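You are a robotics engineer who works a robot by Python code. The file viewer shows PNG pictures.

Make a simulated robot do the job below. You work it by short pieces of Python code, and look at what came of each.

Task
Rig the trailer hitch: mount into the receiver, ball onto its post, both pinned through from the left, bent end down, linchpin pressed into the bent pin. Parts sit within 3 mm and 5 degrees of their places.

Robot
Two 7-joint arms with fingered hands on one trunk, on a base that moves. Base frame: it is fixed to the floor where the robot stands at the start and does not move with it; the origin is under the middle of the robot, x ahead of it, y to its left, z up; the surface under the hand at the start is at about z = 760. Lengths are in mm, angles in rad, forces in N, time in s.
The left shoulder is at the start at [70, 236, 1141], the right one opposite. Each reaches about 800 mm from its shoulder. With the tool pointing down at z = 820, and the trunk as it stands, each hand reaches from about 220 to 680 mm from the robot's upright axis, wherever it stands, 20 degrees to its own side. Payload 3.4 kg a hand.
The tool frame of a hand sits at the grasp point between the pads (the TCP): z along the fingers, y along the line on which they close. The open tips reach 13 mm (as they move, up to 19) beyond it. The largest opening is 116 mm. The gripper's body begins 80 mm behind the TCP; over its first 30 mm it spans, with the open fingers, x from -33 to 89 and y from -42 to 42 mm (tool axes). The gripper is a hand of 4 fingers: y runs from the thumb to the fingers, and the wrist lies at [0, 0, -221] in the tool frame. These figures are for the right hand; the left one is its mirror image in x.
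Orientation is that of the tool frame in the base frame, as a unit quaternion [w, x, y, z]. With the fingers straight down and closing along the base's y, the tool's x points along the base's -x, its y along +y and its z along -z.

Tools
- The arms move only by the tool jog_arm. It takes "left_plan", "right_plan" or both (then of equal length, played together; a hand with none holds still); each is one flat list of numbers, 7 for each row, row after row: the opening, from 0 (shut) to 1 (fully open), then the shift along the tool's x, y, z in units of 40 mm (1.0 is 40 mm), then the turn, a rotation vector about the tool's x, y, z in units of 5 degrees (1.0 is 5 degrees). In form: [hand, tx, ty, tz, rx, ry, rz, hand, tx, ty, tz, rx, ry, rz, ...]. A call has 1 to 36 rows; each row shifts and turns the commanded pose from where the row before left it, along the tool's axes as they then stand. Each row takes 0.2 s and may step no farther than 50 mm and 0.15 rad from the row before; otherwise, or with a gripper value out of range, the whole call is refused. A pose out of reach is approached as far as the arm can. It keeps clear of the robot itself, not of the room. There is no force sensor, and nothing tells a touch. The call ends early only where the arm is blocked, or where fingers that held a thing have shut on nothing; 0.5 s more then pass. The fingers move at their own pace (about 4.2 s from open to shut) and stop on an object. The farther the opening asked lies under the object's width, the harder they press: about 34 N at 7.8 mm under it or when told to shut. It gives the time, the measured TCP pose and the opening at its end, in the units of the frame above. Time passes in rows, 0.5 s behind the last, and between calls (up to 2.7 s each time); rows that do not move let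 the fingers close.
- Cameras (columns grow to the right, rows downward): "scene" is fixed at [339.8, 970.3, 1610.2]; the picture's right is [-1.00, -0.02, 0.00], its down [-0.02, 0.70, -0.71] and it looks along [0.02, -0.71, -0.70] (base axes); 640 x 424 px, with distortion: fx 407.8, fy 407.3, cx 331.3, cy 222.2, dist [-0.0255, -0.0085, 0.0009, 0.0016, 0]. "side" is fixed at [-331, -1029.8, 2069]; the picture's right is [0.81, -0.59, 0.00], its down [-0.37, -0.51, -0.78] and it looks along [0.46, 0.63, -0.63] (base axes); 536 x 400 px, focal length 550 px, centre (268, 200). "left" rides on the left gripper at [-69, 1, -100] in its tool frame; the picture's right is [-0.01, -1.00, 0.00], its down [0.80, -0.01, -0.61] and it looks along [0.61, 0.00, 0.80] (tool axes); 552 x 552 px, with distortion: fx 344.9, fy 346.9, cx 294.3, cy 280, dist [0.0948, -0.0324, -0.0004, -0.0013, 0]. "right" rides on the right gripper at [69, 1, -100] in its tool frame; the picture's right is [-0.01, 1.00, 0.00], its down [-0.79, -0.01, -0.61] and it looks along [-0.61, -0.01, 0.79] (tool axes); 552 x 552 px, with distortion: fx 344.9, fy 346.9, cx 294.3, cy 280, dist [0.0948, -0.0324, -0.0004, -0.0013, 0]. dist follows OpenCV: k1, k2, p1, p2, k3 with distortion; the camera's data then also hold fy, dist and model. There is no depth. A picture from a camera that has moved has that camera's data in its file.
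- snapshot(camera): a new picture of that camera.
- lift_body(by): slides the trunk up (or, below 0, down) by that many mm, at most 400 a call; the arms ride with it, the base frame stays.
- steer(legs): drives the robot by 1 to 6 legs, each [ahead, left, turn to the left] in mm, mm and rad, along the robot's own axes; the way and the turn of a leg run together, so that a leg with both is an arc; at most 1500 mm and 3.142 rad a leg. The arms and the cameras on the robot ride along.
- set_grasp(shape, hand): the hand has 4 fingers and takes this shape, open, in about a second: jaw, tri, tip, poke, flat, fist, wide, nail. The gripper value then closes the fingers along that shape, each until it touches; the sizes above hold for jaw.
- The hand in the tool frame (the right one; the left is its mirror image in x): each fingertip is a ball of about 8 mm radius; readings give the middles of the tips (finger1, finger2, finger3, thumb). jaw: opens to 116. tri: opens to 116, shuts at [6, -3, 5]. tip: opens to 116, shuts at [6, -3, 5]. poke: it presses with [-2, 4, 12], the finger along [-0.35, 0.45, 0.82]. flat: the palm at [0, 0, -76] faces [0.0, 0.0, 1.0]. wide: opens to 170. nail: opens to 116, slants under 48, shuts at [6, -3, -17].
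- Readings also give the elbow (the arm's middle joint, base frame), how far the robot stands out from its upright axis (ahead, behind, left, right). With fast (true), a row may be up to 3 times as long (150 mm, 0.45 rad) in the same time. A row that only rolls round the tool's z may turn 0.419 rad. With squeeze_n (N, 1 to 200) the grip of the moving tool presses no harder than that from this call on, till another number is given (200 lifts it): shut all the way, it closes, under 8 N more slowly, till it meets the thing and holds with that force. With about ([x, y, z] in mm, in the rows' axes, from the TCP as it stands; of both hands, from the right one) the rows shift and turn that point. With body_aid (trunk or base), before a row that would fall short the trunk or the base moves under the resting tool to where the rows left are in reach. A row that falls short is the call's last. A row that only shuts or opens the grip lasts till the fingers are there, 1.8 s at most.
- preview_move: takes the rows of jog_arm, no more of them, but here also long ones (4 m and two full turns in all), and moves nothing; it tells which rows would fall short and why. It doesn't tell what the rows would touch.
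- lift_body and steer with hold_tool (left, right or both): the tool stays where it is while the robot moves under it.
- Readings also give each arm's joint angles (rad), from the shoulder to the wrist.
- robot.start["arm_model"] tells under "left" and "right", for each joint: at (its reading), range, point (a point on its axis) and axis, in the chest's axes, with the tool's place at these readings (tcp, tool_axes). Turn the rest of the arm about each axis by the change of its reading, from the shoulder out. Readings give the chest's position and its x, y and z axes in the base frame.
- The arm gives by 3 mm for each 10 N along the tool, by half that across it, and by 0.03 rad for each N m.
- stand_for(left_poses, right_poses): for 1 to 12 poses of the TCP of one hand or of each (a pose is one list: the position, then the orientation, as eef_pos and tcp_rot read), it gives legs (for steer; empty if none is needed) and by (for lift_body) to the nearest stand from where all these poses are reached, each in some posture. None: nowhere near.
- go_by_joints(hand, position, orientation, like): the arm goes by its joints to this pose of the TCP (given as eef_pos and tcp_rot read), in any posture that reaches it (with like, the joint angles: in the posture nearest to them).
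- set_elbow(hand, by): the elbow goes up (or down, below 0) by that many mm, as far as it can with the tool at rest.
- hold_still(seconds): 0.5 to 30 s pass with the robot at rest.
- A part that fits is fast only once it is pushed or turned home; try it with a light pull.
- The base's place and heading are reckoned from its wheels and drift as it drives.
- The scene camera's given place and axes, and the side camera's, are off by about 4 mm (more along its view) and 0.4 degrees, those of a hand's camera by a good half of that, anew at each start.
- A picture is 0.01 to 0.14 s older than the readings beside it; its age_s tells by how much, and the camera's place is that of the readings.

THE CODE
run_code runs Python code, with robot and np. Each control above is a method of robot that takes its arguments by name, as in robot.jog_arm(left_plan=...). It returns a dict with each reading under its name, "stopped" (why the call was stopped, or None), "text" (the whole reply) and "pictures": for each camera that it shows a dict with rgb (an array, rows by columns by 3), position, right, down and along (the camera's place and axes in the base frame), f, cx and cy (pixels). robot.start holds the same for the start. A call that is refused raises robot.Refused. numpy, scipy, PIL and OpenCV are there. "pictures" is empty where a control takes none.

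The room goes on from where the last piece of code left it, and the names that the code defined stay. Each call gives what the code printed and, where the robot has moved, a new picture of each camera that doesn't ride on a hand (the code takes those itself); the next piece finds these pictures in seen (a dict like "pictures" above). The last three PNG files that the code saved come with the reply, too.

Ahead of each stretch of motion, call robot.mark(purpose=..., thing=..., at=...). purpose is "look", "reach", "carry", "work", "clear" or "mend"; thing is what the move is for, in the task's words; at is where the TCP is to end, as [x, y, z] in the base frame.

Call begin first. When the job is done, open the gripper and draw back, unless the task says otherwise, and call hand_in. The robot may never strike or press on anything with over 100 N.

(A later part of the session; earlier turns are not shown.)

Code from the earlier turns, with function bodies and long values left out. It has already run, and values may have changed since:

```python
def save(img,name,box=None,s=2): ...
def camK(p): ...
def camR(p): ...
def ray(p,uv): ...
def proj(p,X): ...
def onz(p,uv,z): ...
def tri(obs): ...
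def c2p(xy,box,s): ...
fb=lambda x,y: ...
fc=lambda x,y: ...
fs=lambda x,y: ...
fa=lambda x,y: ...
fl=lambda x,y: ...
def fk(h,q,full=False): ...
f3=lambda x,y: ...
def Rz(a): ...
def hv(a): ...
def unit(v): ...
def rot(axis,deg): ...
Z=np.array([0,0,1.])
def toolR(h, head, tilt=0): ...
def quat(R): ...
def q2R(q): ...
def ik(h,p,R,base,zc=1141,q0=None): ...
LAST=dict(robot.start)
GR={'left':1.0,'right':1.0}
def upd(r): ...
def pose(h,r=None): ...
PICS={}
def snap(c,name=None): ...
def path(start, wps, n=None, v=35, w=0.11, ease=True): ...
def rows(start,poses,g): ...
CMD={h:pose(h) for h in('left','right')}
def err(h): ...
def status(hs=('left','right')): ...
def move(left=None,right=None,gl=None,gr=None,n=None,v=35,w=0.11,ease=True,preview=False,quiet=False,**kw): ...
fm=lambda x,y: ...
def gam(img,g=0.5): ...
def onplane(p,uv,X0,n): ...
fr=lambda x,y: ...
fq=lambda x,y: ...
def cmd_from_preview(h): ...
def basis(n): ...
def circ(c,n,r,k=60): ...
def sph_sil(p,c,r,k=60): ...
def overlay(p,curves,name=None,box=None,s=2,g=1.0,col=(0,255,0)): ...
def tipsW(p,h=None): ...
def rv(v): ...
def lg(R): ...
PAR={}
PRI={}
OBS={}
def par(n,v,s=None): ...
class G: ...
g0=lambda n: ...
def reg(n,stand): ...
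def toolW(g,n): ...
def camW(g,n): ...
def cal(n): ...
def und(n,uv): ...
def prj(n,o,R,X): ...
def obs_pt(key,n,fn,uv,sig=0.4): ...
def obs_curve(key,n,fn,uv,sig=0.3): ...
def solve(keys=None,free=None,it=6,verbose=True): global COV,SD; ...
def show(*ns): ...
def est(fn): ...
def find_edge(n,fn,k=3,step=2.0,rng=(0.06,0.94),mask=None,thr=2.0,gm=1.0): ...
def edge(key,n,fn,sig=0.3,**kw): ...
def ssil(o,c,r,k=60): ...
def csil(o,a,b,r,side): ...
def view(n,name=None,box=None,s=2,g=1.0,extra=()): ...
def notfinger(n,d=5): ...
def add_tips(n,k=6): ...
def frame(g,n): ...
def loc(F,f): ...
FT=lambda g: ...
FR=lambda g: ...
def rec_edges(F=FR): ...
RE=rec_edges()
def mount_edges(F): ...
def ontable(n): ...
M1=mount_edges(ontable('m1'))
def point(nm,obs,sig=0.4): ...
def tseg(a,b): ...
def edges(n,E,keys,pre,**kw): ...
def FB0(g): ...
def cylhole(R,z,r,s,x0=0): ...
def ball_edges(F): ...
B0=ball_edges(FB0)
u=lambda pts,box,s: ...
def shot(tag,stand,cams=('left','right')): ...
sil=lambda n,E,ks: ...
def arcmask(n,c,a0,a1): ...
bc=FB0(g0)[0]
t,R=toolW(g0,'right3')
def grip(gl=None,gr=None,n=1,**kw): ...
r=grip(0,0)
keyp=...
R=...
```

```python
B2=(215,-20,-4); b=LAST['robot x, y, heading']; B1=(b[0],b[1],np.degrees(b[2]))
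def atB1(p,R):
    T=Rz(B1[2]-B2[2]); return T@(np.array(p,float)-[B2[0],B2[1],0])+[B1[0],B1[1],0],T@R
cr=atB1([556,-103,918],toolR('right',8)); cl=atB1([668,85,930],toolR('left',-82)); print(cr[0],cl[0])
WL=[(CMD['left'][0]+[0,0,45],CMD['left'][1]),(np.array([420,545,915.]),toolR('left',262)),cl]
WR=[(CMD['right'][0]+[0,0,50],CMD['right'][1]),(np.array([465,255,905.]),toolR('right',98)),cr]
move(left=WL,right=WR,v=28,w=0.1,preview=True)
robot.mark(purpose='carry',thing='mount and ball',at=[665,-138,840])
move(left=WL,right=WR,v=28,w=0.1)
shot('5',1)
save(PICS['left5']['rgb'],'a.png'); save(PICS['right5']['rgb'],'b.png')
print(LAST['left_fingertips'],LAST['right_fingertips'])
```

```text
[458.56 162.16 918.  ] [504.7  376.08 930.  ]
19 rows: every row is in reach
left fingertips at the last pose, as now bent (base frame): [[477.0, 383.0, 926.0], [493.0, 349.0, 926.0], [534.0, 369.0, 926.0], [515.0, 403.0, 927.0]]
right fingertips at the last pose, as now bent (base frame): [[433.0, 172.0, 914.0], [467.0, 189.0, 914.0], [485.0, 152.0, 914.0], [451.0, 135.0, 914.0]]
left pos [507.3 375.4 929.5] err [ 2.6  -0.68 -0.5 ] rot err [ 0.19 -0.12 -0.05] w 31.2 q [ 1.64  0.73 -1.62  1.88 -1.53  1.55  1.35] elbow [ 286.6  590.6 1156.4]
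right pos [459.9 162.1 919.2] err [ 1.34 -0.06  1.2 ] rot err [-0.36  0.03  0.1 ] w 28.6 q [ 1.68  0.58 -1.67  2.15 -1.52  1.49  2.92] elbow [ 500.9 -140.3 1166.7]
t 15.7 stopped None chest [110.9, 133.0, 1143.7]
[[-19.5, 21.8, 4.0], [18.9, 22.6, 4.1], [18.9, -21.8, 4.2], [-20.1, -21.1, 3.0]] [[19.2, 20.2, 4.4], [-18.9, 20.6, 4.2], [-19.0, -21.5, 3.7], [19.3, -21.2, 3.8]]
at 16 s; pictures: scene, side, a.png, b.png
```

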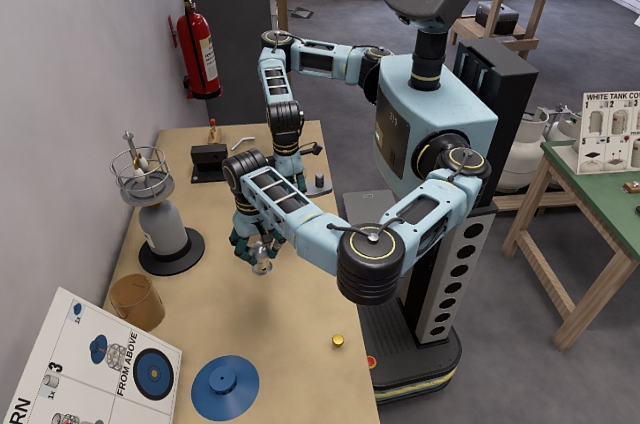

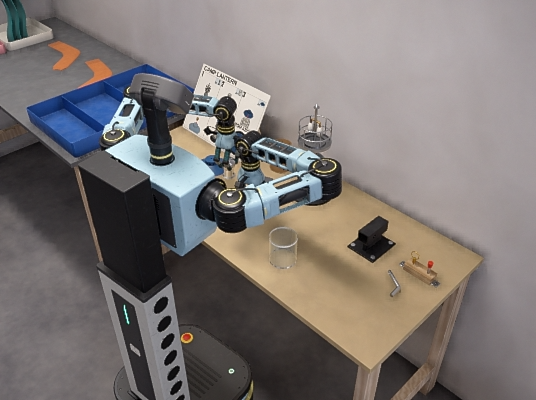

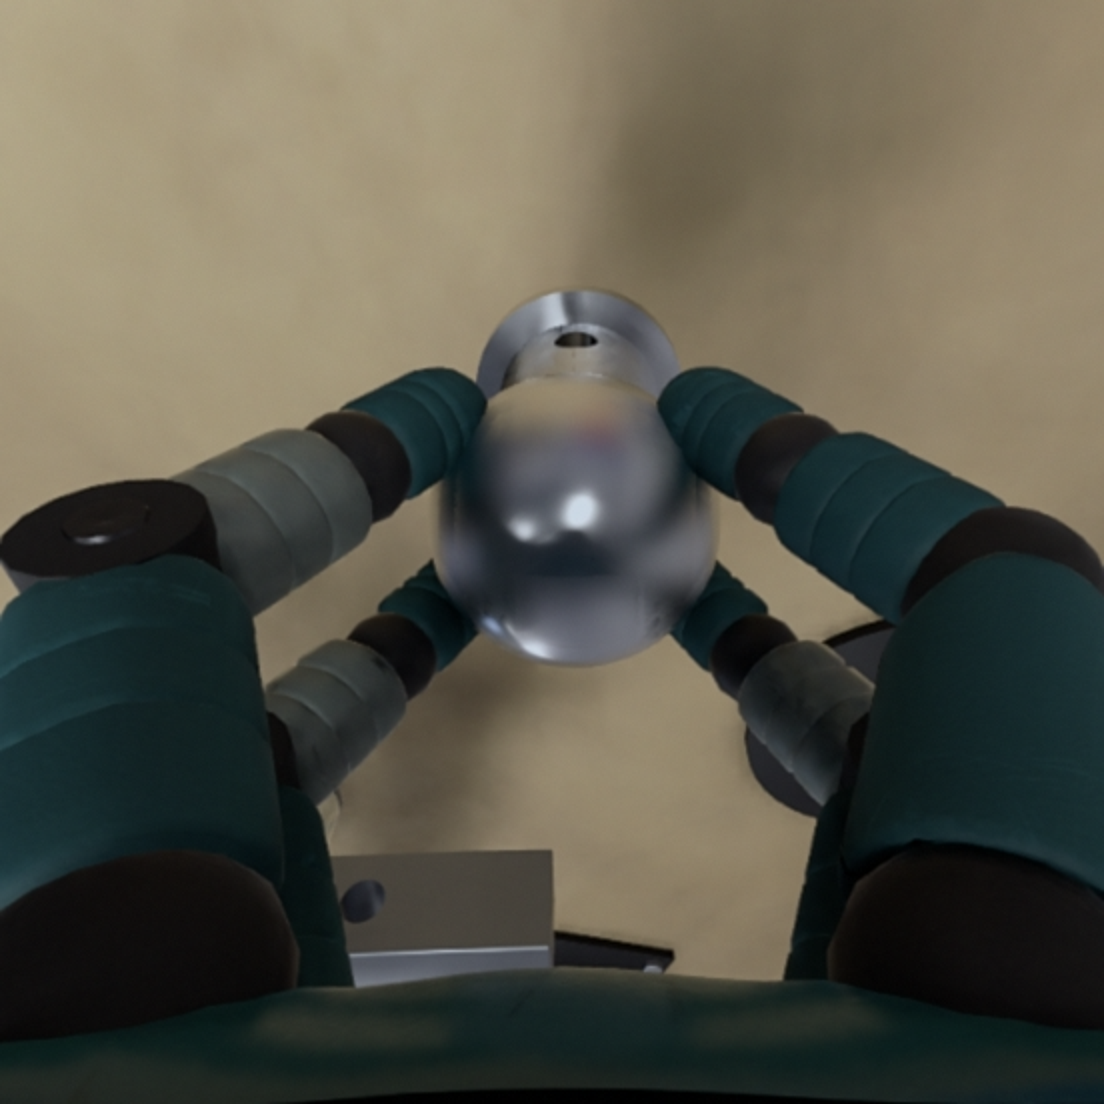

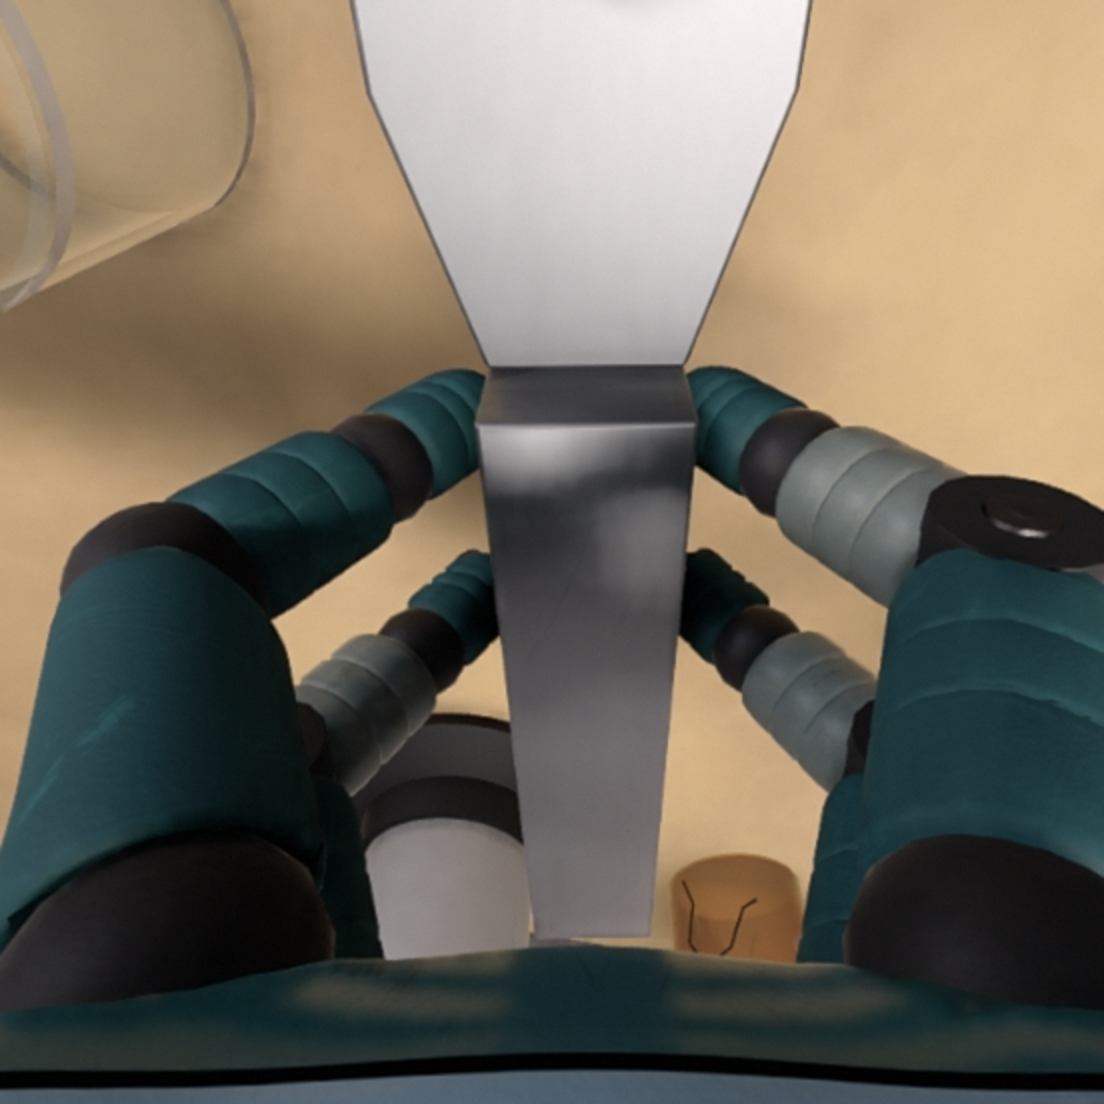

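```python
par('glass',[478,5,47,870],[20,20,10,30])
gt=lambda g,o:circ([g('glass')[0],g('glass')[1],g('glass')[3]],Z,g('glass')[2]); gbm=lambda g,o:circ([g('glass')[0],g('glass')[1],g('table')[2]],Z,g('glass')[2])
obs_curve('gt','left0',gt,[fl(845,375),fl(900,290),fl(965,269),fl(1041,330),fl(900,446)],1.5)
obs_curve('gb','left0',gbm,[fl(802,320),fl(850,240),fl(905,224),fl(959,280),fl(865,379)],1.5)
obs_curve('gt','scene0',gt,[fc(805,545),fc(930,466),fc(1057,535),fc(935,628)],1.5)
obs_curve('gb','scene0',gbm,[fc(820,745),fc(945,663),fc(1062,745),fc(940,826)],1.5)
solve([k for k in OBS if k[1] in('gt','gb')],free=['glass']); show('glass')
def leg(B1,B2):
    th=np.radians(B2[2]-B1[2]); d=Rz(B1[2]+(B2[2]-B1[2])/2).T@np.array([B2[0]-B1[0],B2[1]-B1[1],0]); d/=np.sinc(th/2/np.pi)
    return [float(d[0]),float(d[1]),float(th)]
print(leg(B1,B2))
if PAR['glass'][3]<882:
    r=upd(robot.steer(legs=[leg(B1,B2)])); print(r['text'])
    for h in CMD: CMD[h]=cmd_from_preview(h)[:2]
    status()
    par('st_2',[0,0,0],[2.5,2.5,0.3]); shot('6',2,('left','right','scene','side'))
    for h,f in [('left','a.png'),('right','b.png')]: overlay(cal(h+'6'),sil(h+'6',RE,'oT oB oL oR TL TR BL hL'),f,g=0.7)
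```

```text
median rms 0.675 worst [(('left0', 'gt'), 0.95), (('scene0', 'gb'), 0.71), (('scene0', 'gt'), 0.64)]
glass [473.29   2.59  47.55 858.02] +- [1.27 1.44 0.86 3.21]
[91.99527849420907, -161.86964408744151, -0.3248131700797732]
time: 18.2
left_eef_pos: [666.8, 83.3, 929.6]
left_tcp_rot: [0.001, 0.755, -0.656, 0.0]
left_gripper_width: 30.9
left_shape: jaw
left_fingertips: [[-19.5, 21.8, 4.0], [18.9, 22.6, 4.1], [18.9, -21.8, 4.2], [-19.3, -20.2, 3.3]]
left_joint angles: [1.642, 0.737, -1.611, 1.878, -1.522, 1.559, 1.351]
left_elbow: [526.7, 358.0, 1155.1]
right_eef_pos: [555.7, -104.9, 919.0]
right_tcp_rot: [-0.004, -0.073, 0.997, 0.001]
right_gripper_width: 28.5
right_shape: jaw
right_fingertips: [[19.2, 20.2, 4.4], [-18.9, 20.6, 4.2], [-19.0, -21.5, 3.7], [19.3, -21.2, 3.8]]
right_joint angles: [1.696, 0.579, -1.684, 2.143, -1.503, 1.477, 2.913]
right_elbow: [499.3, -399.1, 1166.2]
trunk travel left (down, up): [-647.0, 293.0]
robot x, y, heading: [213.3, -18.7, -0.066]
stands out: [514.0, 263.0, 461.0, 423.0]
chest position: [214.9, -20.4, 1140.1]
chest axes: [[0.9977, -0.0671, -0.0052], [0.0671, 0.9977, -0.0001], [0.0052, -0.0003, 1.0]]
left pos [666.8  83.3 929.6] err [ 0.65 -1.01 -0.89] rot err [-0.    0.14 -0.12] w 30.9 q [ 1.64  0.74 -1.61  1.88 -1.52  1.56  1.35] elbow [ 526.7  358.  1155.1]
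right pos [ 555.7 -104.9  919. ] err [ 1.33 -2.26  0.38] rot err [0.01 0.13 0.05] w 28.5 q [ 1.7   0.58 -1.68  2.14 -1.5   1.48  2.91] elbow [ 499.3 -399.1 1166.2]
t 18.2 stopped None chest [214.9, -20.4, 1140.1]
at 18 s; pictures: scene, side, a.png, b.png
```

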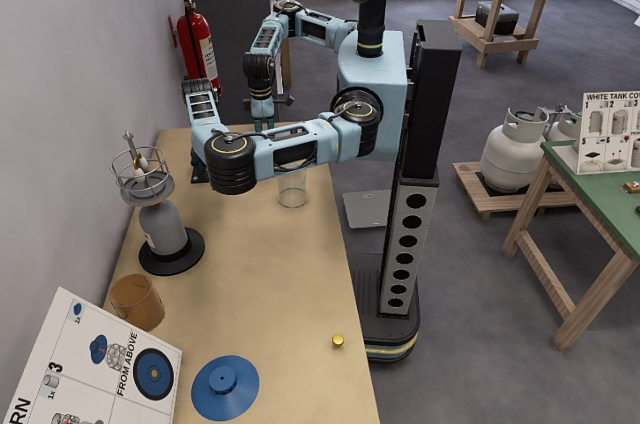

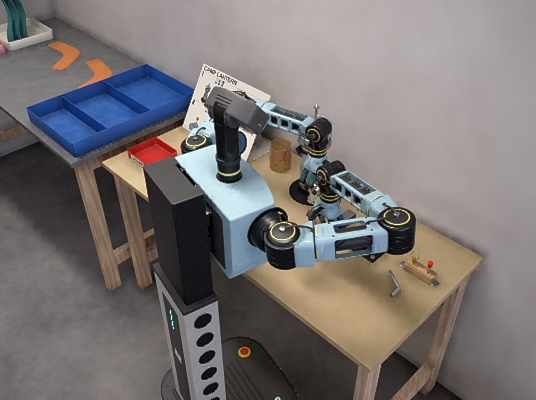

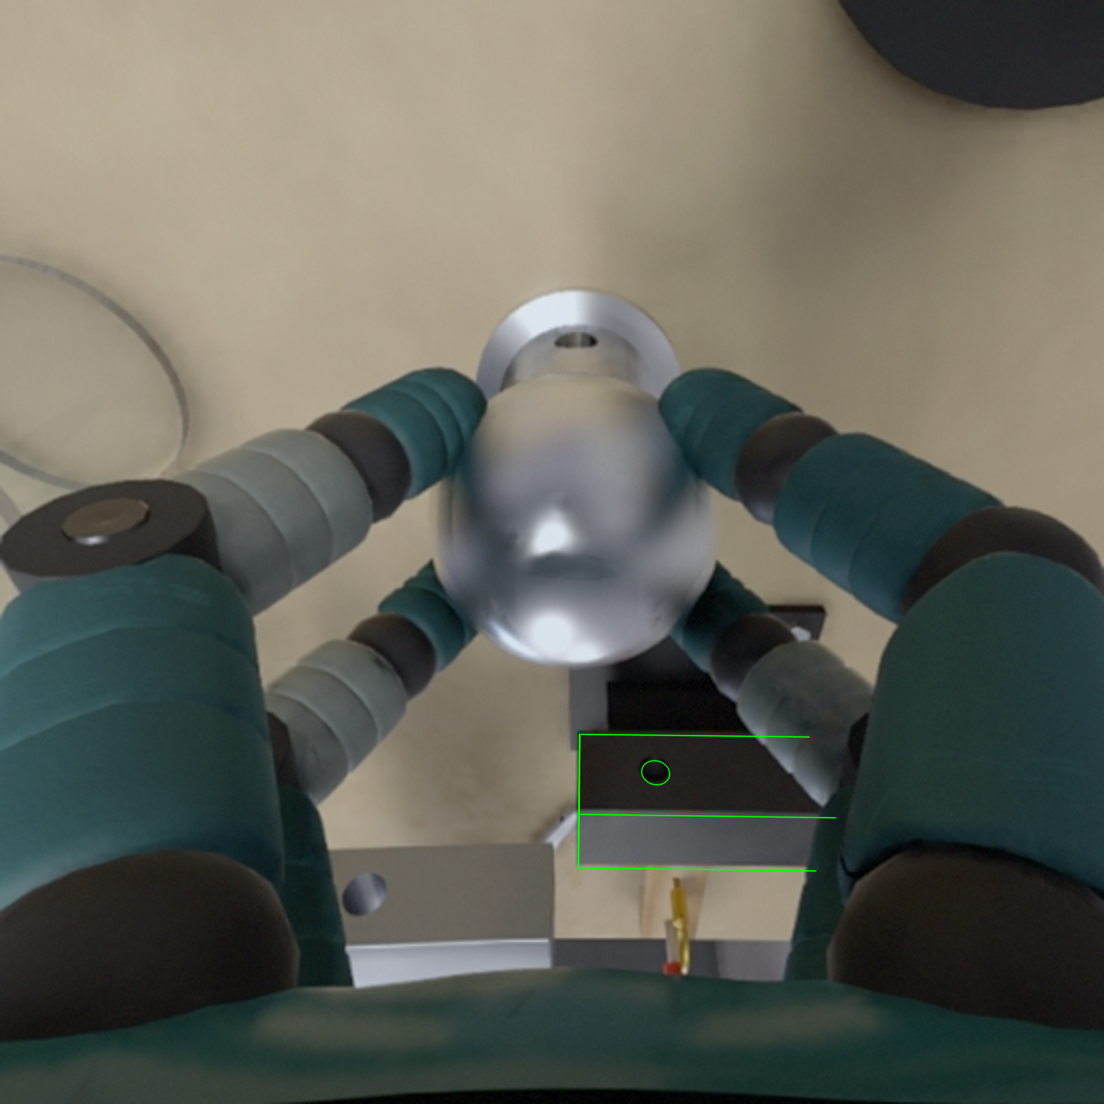

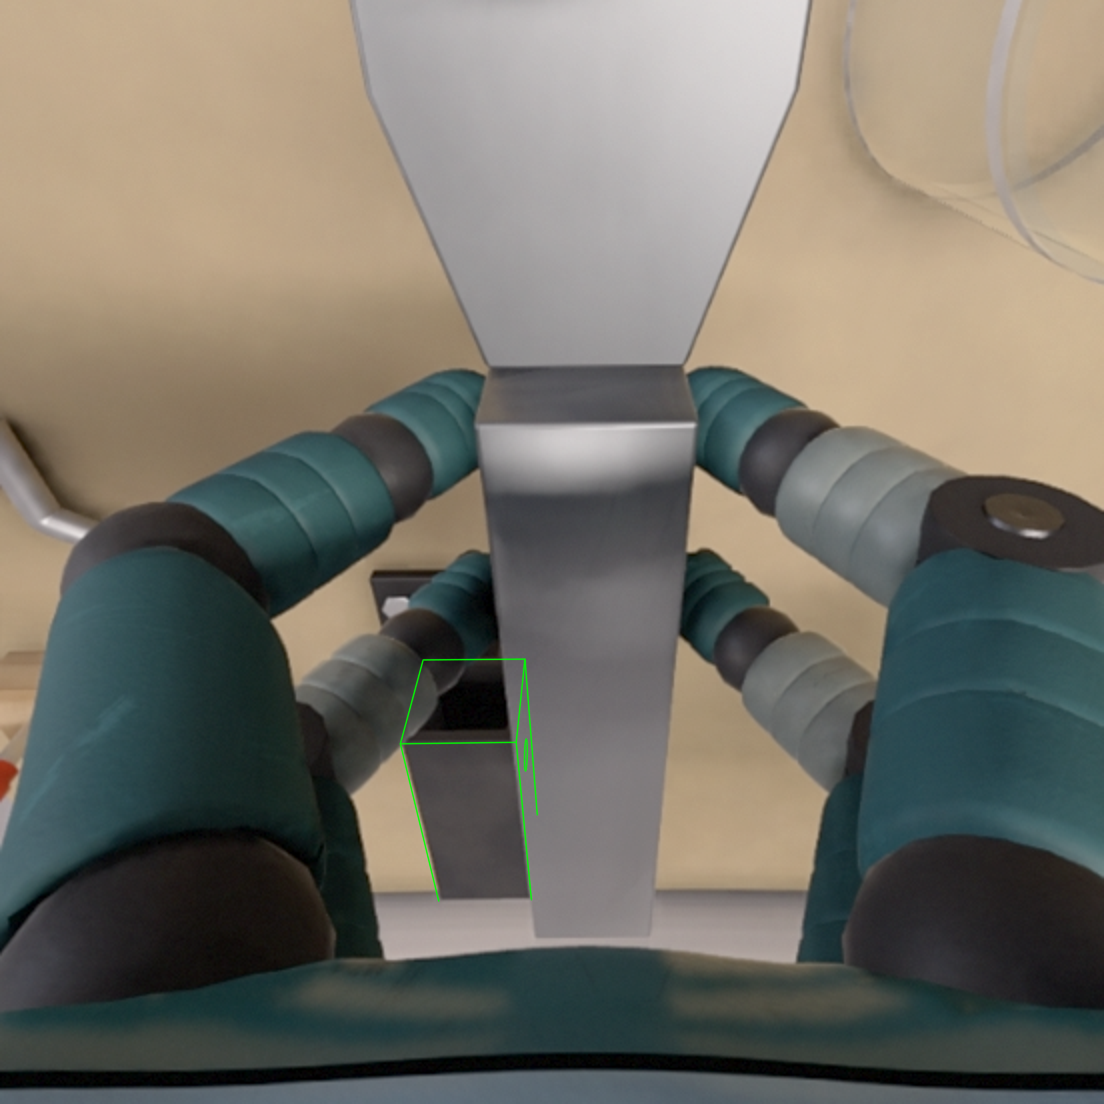

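```python
shot('6b',2); status()
print(np.abs(PICS['left6b']['rgb'].astype(int)-PICS['left6']['rgb']).mean(),PICS['left6b']['position'],PICS['left6']['position'])
par('st_2',[0,0,0],1e-4); par('st_1',[0,0,0],[2.5,2.5,0.3]); PRI['st_0']=(np.zeros(3),np.array([3,3,0.35]))
def inhand(n,pn,R0):
    def F(g):
        t,R=toolW(g,n); v=g(pn); return t+R@v[:3],R@R0@rv(v[3:])
    return F
MR0=np.diag([-1.,1,-1])
par('mh',[-128,0,6,0,1,0],[10,10,10,3,5,5])
def add_mount(tag,pn,kl=3,rk='eT sB TL TR',lk='eL BL TL hL',lr=(0.02,0.4)):
    E=mount_edges(inhand('right'+tag,pn,MR0))
    edges('right'+tag,E,rk,'m',k=kl,gm=0.7)
    for k in lk.split(): edge('m'+k,'left'+tag,E[k],k=kl,gm=0.7,rng=lr if k in('BL','TL','TR') else ((0,1) if k[0]=='h' else (0.08,0.92)),mask=notfinger('left'+tag,4))
    return E
for k in (5,2.5,1.5):
    E6=add_mount('6','mh',k); add_mount('5','mh',k)
    edges('left6',RE,'oL oT hL','r',k=min(k,3),gm=0.5); edges('left6',RE,'TL TR BL','r',k=min(k,3),gm=0.5,rng=(0.03,0.68))
    edges('right6',RE,'TR','r',k=min(k,3),gm=0.5); edges('right6',RE,'fT','r',k=min(k,3),gm=0.5,rng=(0.05,0.85));edges('right6',RE,'iT oT','r',k=min(k,3),gm=0.5,rng=(0.25,0.85)); edges('right6',RE,'iB','r',k=min(k,3),gm=0.5,rng=(0.45,0.8))
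    solve(it=3)
show('mh','rec','recd','md','he_left','he_right','st_1','table')
view('left6','a.png',(160,340,430,500),5,0.6); view('right6','b.png',(170,170,370,480),4,0.6)
```

```text
left pos [666.8  83.3 929.6] err [ 0.65 -1.01 -0.89] rot err [-0.    0.14 -0.12] w 30.9 q [ 1.64  0.74 -1.61  1.88 -1.52  1.56  1.35] elbow [ 526.7  358.  1155.1]
right pos [ 555.7 -104.9  919. ] err [ 1.33 -2.26  0.38] rot err [0.01 0.13 0.05] w 28.5 q [ 1.7   0.58 -1.68  2.14 -1.5   1.48  2.91] elbow [ 499.3 -399.1 1166.2]
t 18.2 stopped None chest [214.9, -20.4, 1140.1]
5.300981717776377 [ 658.4  151.6 1030.2] [ 658.4  151.6 1030.2]
median rms 0.235 worst [(('left0', 'tip1'), 1.72), (('left0', 'tip0'), 1.58), (('left5', 'mhL'), 1.58), (('left2', 'bsp'), 1.56), (('left2', 'tip2'), 1.5), (('right2', 'tip3'), 1.31), (('right2', 'tip0'), 1.29), (('right0', 'tip3'), 1.16)]
median rms 0.24 worst [(('left0', 'tip1'), 1.73), (('left0', 'tip0'), 1.58), (('left2', 'bsp'), 1.55), (('left2', 'tip2'), 1.51), (('right2', 'tip3'), 1.3), (('right2', 'tip0'), 1.29), (('right0', 'tip3'), 1.17), (('right0', 'tip0'), 1.06)]
median rms 0.24 worst [(('left0', 'tip1'), 1.73), (('left0', 'tip0'), 1.59), (('left2', 'bsp'), 1.55), (('left2', 'tip2'), 1.49), (('right2', 'tip3'), 1.3), (('right2', 'tip0'), 1.29), (('right0', 'tip3'), 1.18), (('left0', 'tip3'), 1.08)]
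mh [-129.29   -0.89    6.36   -0.98    1.14   -0.16] +- [0.29 0.23 0.44 0.31 0.11 0.09]
rec [ 697.28 -132.44  835.02    0.      0.      8.11] +- [0.39 0.42 0.55 0.   0.   0.16]
recd [ 20.98  16.15 109.56  34.76   6.58] +- [0.06 0.1  0.34 0.26 0.16]
md [ 15.57 154.96  60.55   6.75  -4.5  215.    11.    31.85   9.12  29.    14.     4.  ] +- [0.04 0.23 0.17 0.1  0.35 0.32 3.   0.72 0.12 5.   5.   2.  ]
he_left [ 0.42 -1.11  0.9   0.21 -0.07 -0.13] +- [0.37 0.24 0.45 0.07 0.06 0.07]
he_right [-0.24  0.18  0.53  0.05 -0.26  0.07] +- [0.34 0.28 0.45 0.09 0.07 0.07]
st_1 [-1.39  1.2   0.13] +- [0.63 0.8  0.13]
table [ 408.7  -475.38  759.5     0.      0.      8.21] +- [1.49 1.07 0.5  0.   0.   0.14]
at 18 s; pictures: a.png, b.png
```

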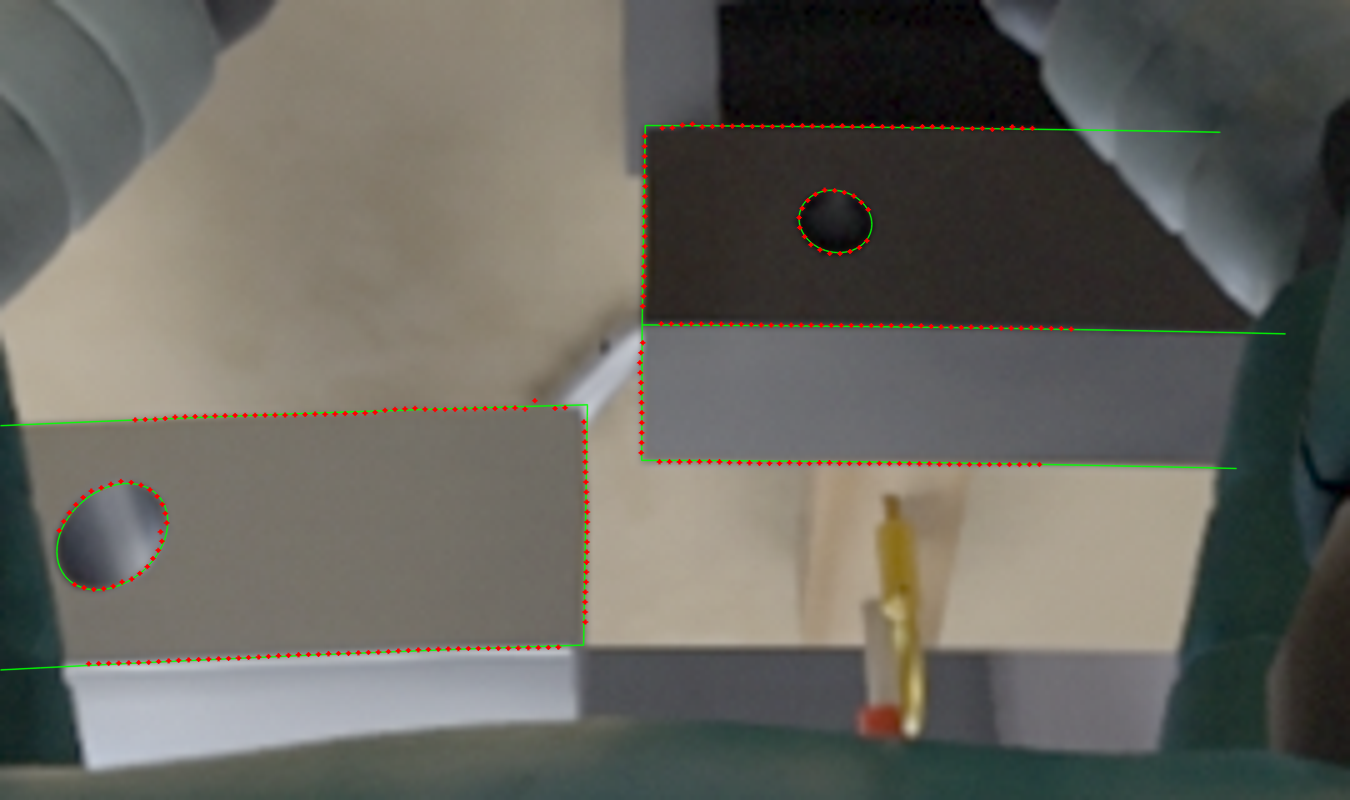

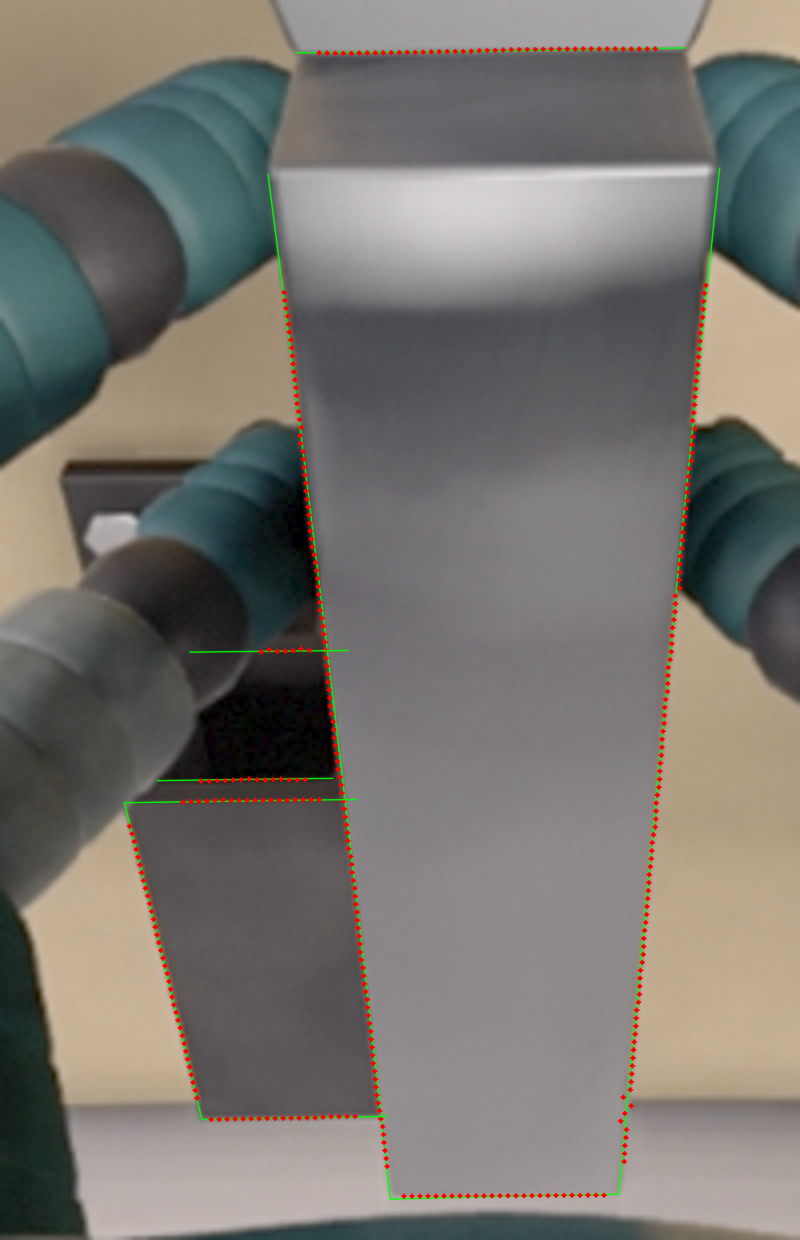

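```python
par('mt',[190,29,15.6],[10,3,1])
_me=mount_edges
def mount_edges(F):
    E=_me(F); d=lambda g:g('md'); m=lambda g:g('mt')
    for nm,s in [('L',1),('R',-1)]:
        E['k'+nm]=loc(F,lambda g,s=s:[[-d(g)[1],s*m(g)[2],d(g)[4]],[-m(g)[0],s*m(g)[1],d(g)[4]]])
        E['t'+nm]=loc(F,lambda g,s=s:[[-m(g)[0],s*m(g)[1],d(g)[4]],[-228,s*m(g)[1],d(g)[4]]])
    return E
t,R=ontable('m1')(g0); print([R.T@(onz(cal('right3'),fl(*a),t[2]-4.5)-t) for a in [(370,85),(796,80)]])
PAR['mt'][:2]=abs(R.T@(onz(cal('right3'),fl(796,80),t[2]-4.5)-t))[:2]
M0=mount_edges(ontable('m0')); M1=mount_edges(ontable('m1'))
for k in (3,2):
    for n,E in [('left0',M0),('right2',M1),('right3',M1)]: edges(n,E,'kL kR tL tR','m',k=k,sig=0.5)
    for tag in '56': add_mount(tag,'mh',k,rk='eT sB TL TR kL kR tL tR')
    solve(it=2,verbose=False)
show('mh','md','mt','rec')
def snapavg(c,name,stand,N=6):
    ps=[snap(c) for _ in range(N)]; p=ps[0]; p['rgb']=np.round(np.mean([q['rgb'] for q in ps],0)).astype(np.uint8); PICS[name]=p; reg(name,stand)
def shot(tag,stand=2,cams=('left','right')):
    for c in cams: snapavg(c,c+tag,stand)
def tool_for(pn,R0,t,R):
    v=PAR[pn]; Rt=R@(R0@rv(v[3:])).T; return t-Rt@v[:3],Rt
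tr,Rr=FR(g0)
T=tool_for('mh',MR0,tr-6*Rr[:,0],Rr); print(T[0],lg(T[1]@toolR('right',8).T))
move(right=[T],v=22,preview=True)
move(right=[T],v=22)
shot('7')
E=mount_edges(inhand('right7','mh',MR0))
overlay(cal('left7'),sil('left7',RE,'oT oL TL TR BL hL')+sil('left7',E,'eT eL TL TR BL hL'),'a.png',(190,330,420,460),6,0.6)
overlay(cal('right7'),sil('right7',RE,'oB oL oR iL iR')+sil('right7',E,'eT TL TR'),'b.png',(220,380,380,490),8,0.5)
```

```text
[array([-190.29,  -27.73,   -4.5 ]), array([-190.4 ,   26.84,   -4.5 ])]
mh [-129.17   -0.76    6.23   -0.7     1.04   -0.07] +- [0.29 0.22 0.43 0.2  0.06 0.08]
md [ 15.55 154.93  60.55   6.73  -3.97 214.87  11.    32.12   9.13  29.    14.     4.  ] +- [0.03 0.23 0.17 0.1  0.29 0.31 3.   0.53 0.11 5.   5.   2.  ]
mt [189.47  26.63  15.31] +- [0.31 0.09 0.08]
rec [ 697.12 -132.28  835.23    0.      0.      8.06] +- [0.39 0.42 0.54 0.   0.   0.15]
[ 563.12 -150.73  839.13] [ 0.84 -0.93  0.14]
6 rows: every row is in reach
right fingertips at the last pose, as now bent (base frame): [[542.0, -134.0, 835.0], [579.0, -128.0, 836.0], [585.0, -169.0, 835.0], [547.0, -174.0, 834.0]]
right pos [ 564.4 -152.   839.4] err [ 1.28 -1.27  0.27] rot err [-0.24  0.63  0.13] w 28.5 q [ 1.56  0.74 -1.83  2.17 -1.74  1.34  2.81] elbow [ 471.1 -442.6 1133.3]
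t 20.1 stopped None chest [214.8, -20.7, 1140.1]
at 20 s; pictures: scene, side, a.png, b.png
```

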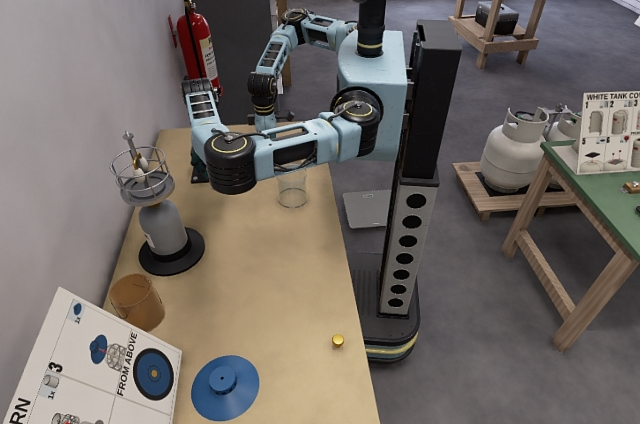

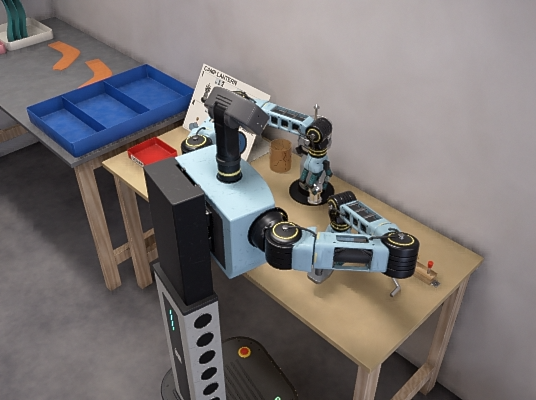

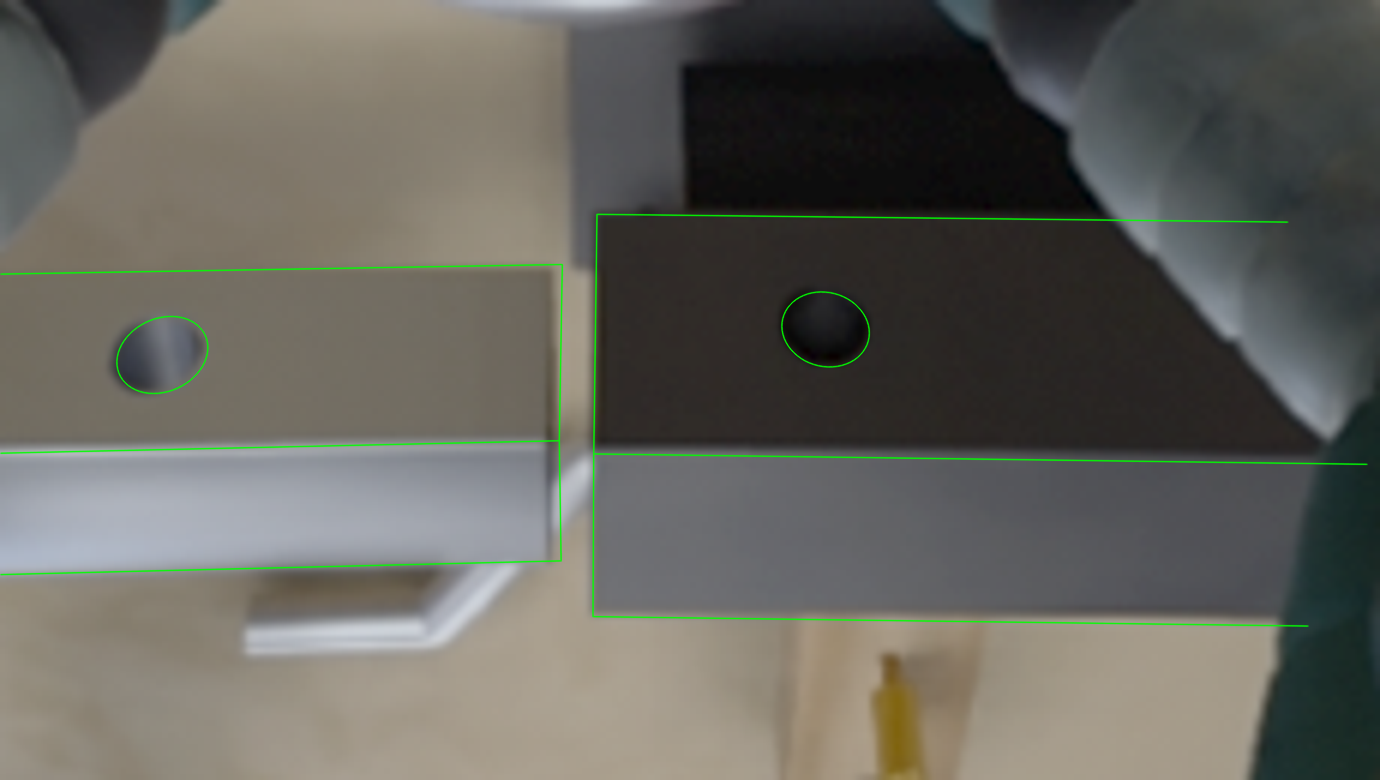

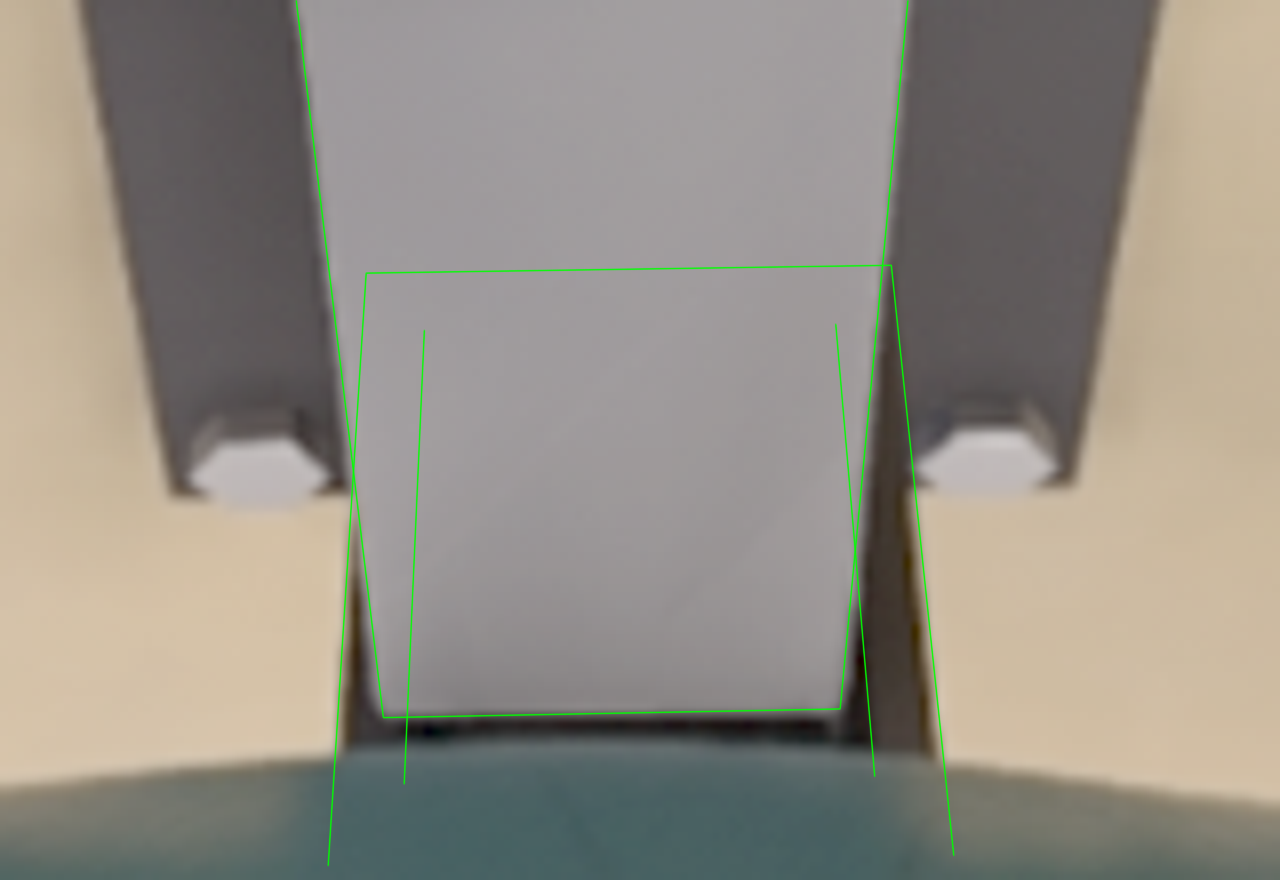

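```python
def add_mount(tag,pn,kl=3,rk='eT sB TL TR kL kR tL tR',lk='eL BL TL TR hL',lr=(0.02,0.55),rr=(0.06,0.94)):
    E=mount_edges(inhand('right'+tag,pn,MR0))
    for k in rk.split(): edge('m'+k,'right'+tag,E[k],k=kl,rng=rr if k in('TL','TR') else (0.06,0.94))
    for k in lk.split(): edge('m'+k,'left'+tag,E[k],k=kl,rng=lr if k in('BL','TL','TR') else ((0,1) if k[0]=='h' else (0.08,0.92)),mask=notfinger('left'+tag,4),sig=0.8 if k=='eL' else 0.3)
    return E
def add_recL(n,k):
    edges(n,RE,'oL oT hL','r',k=k,thr=1); edges(n,RE,'TL TR BL','r',k=k,rng=(0.03,0.68),thr=1)
point('bFL',[('right7',c2p((987,461),(220,380),8))]); point('bFR',[('right7',c2p((261,472),(220,380),8))])
for k in (2.5,1.5):
    E7=add_mount('7','mh',k); add_recL('left7',k)
    edges('right7',RE,'oL oR','r',k=k,rng=(0.45,0.72),step=1.5,sig=0.2)
    solve(it=3)
def rel(Fa,Fb):
    def f(g):
        ta,Ra=Fa(g); tb,Rb=Fb(g); return np.r_[Ra.T@(tb-ta),lg(Ra.T@Rb)]
    return f
show('mh','rec','recd','md'); print(est(rel(FR,inhand('right7','mh',MR0)))); print(toolW(g0,'right7')[0])
view('left7','a.png',(190,330,420,460),6,0.6); view('right7','b.png',(220,380,380,490),8,0.5)
```

```text
median rms 0.24 worst [(('left0', 'tip0'), 1.77), (('left0', 'tip1'), 1.68), (('left2', 'bsp'), 1.55), (('left2', 'tip2'), 1.39), (('right2', 'tip3'), 1.25), (('right0', 'tip3'), 1.23), (('right0', 'tip2'), 1.22), (('left0', 'tip3'), 1.2)]
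median rms 0.24 worst [(('left0', 'tip0'), 1.78), (('left0', 'tip1'), 1.68), (('left2', 'bsp'), 1.56), (('left2', 'tip2'), 1.39), (('right2', 'tip3'), 1.26), (('right0', 'tip3'), 1.25), (('right0', 'tip2'), 1.23), (('left2', 'tip0'), 1.22)]
mh [-129.16   -0.78    6.27   -0.86    1.03   -0.08] +- [0.27 0.21 0.42 0.16 0.06 0.07]
rec [ 697.25 -132.29  834.77    0.      0.      8.14] +- [0.31 0.29 0.47 0.   0.   0.14]
recd [ 20.93  16.14 109.67  34.84   6.7 ] +- [0.04 0.1  0.33 0.2  0.12]
md [ 15.57 155.02  60.53   6.75  -3.98 214.99  11.    32.15   9.12  29.    14.     4.  ] +- [0.03 0.22 0.16 0.08 0.29 0.3  3.   0.53 0.11 5.   5.   2.  ]
(array([-5.61, -1.83, -0.63, -0.25,  0.6 ,  0.04]), array([0.22, 0.12, 0.19, 0.17, 0.08, 0.14]))
[ 563.99 -152.76  839.45]
at 20 s; pictures: a.png, b.png
```

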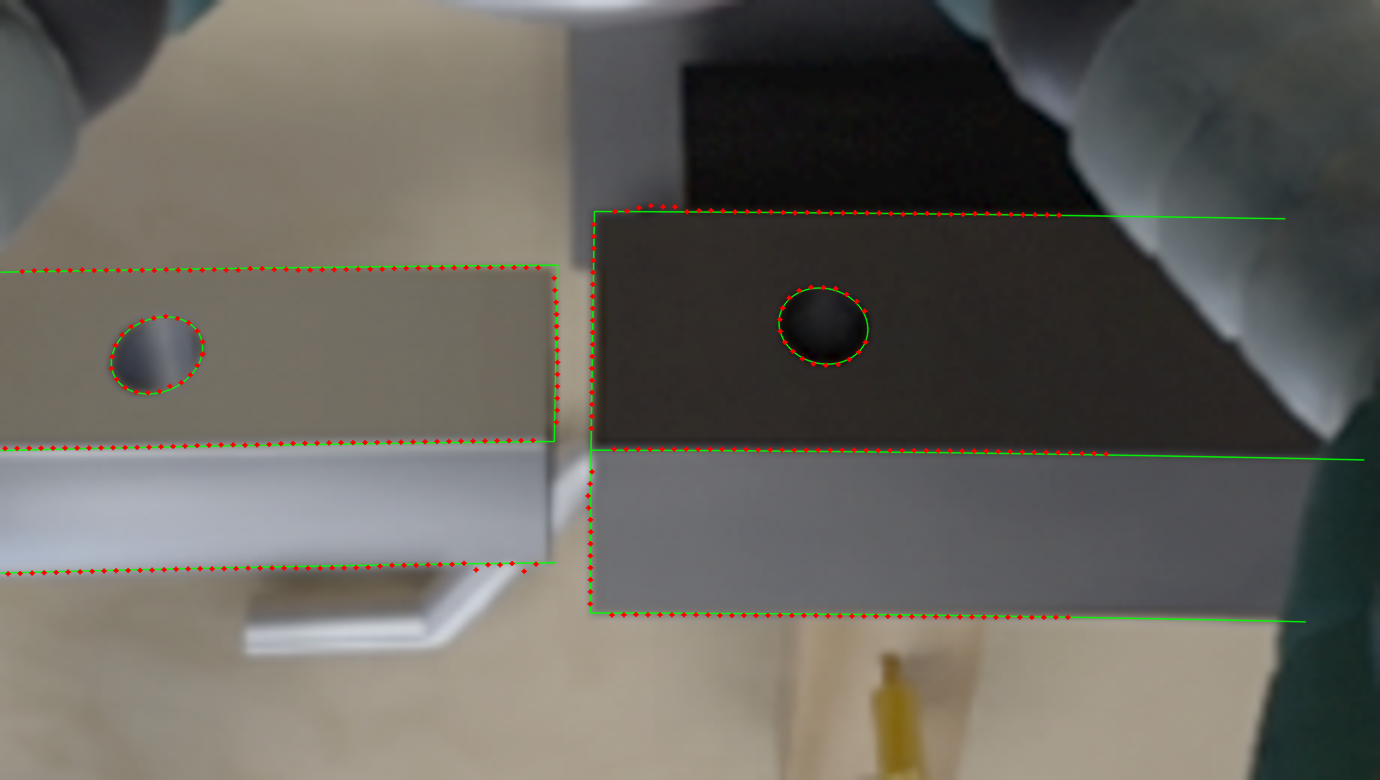

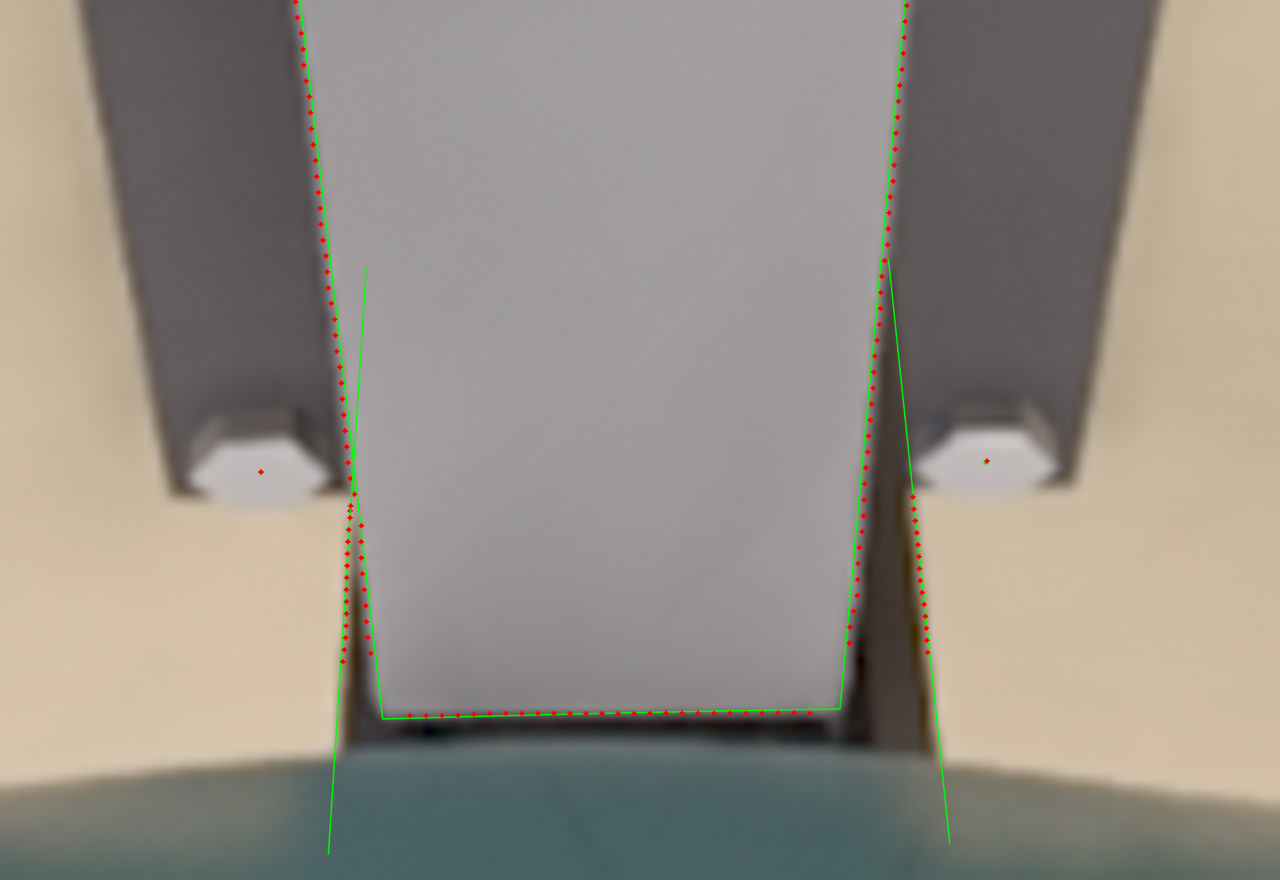

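```python
def corrected(h,cur,tgt):
    # command that takes the held thing from pose cur to pose tgt
    D=tgt[1]@cur[1].T; p,R=CMD[h]; return tgt[0]+D@(p-cur[0]),D@R
tr,Rr=FR(g0); cur=inhand('right7','mh',MR0)(g0)
W=[corrected('right',cur,(tr+d*Rr[:,0],Rr)) for d in (-3,3)]
robot.mark(purpose='work',thing='mount into the receiver',at=[664,-137,839])
move(right=W,n=5)
shot('8')
KEEP=['he_left','he_right','rec','recd','md','mt']
for k in (2.5,1.5):
    E8=add_mount('8','mh',k,rk='sB TL TR kL kR tL tR',lk='BL TL TR hL',lr=(0.05,0.55)); add_recL('left8',k)
    edges('right8',RE,'oL oR','r',k=k,rng=(0.5,0.78),step=1.5,sig=0.2)
    solve(it=2,verbose=False)
print(est(rel(FR,inhand('right8','mh',MR0))))
view('left8','a.png',(190,330,420,460),6,0.6); view('right8','b.png',(220,380,380,490),8,0.5)
```

```text
right pos [ 572.6 -149.5  839.1] err [ 1.27 -1.88  0.7 ] rot err [-0.07  0.65  0.17] w 28.5 q [ 1.56  0.73 -1.82  2.14 -1.74  1.33  2.79] elbow [ 476.4 -435.7 1130.3]
t 21.7 stopped None chest [214.9, -20.7, 1140.1]
(array([ 3.56,  0.19, -0.19,  0.04, -0.04,  0.  ]), array([0.24, 0.1 , 0.18, 0.15, 0.08, 0.13]))
at 22 s; pictures: scene, side, a.png, b.png
```

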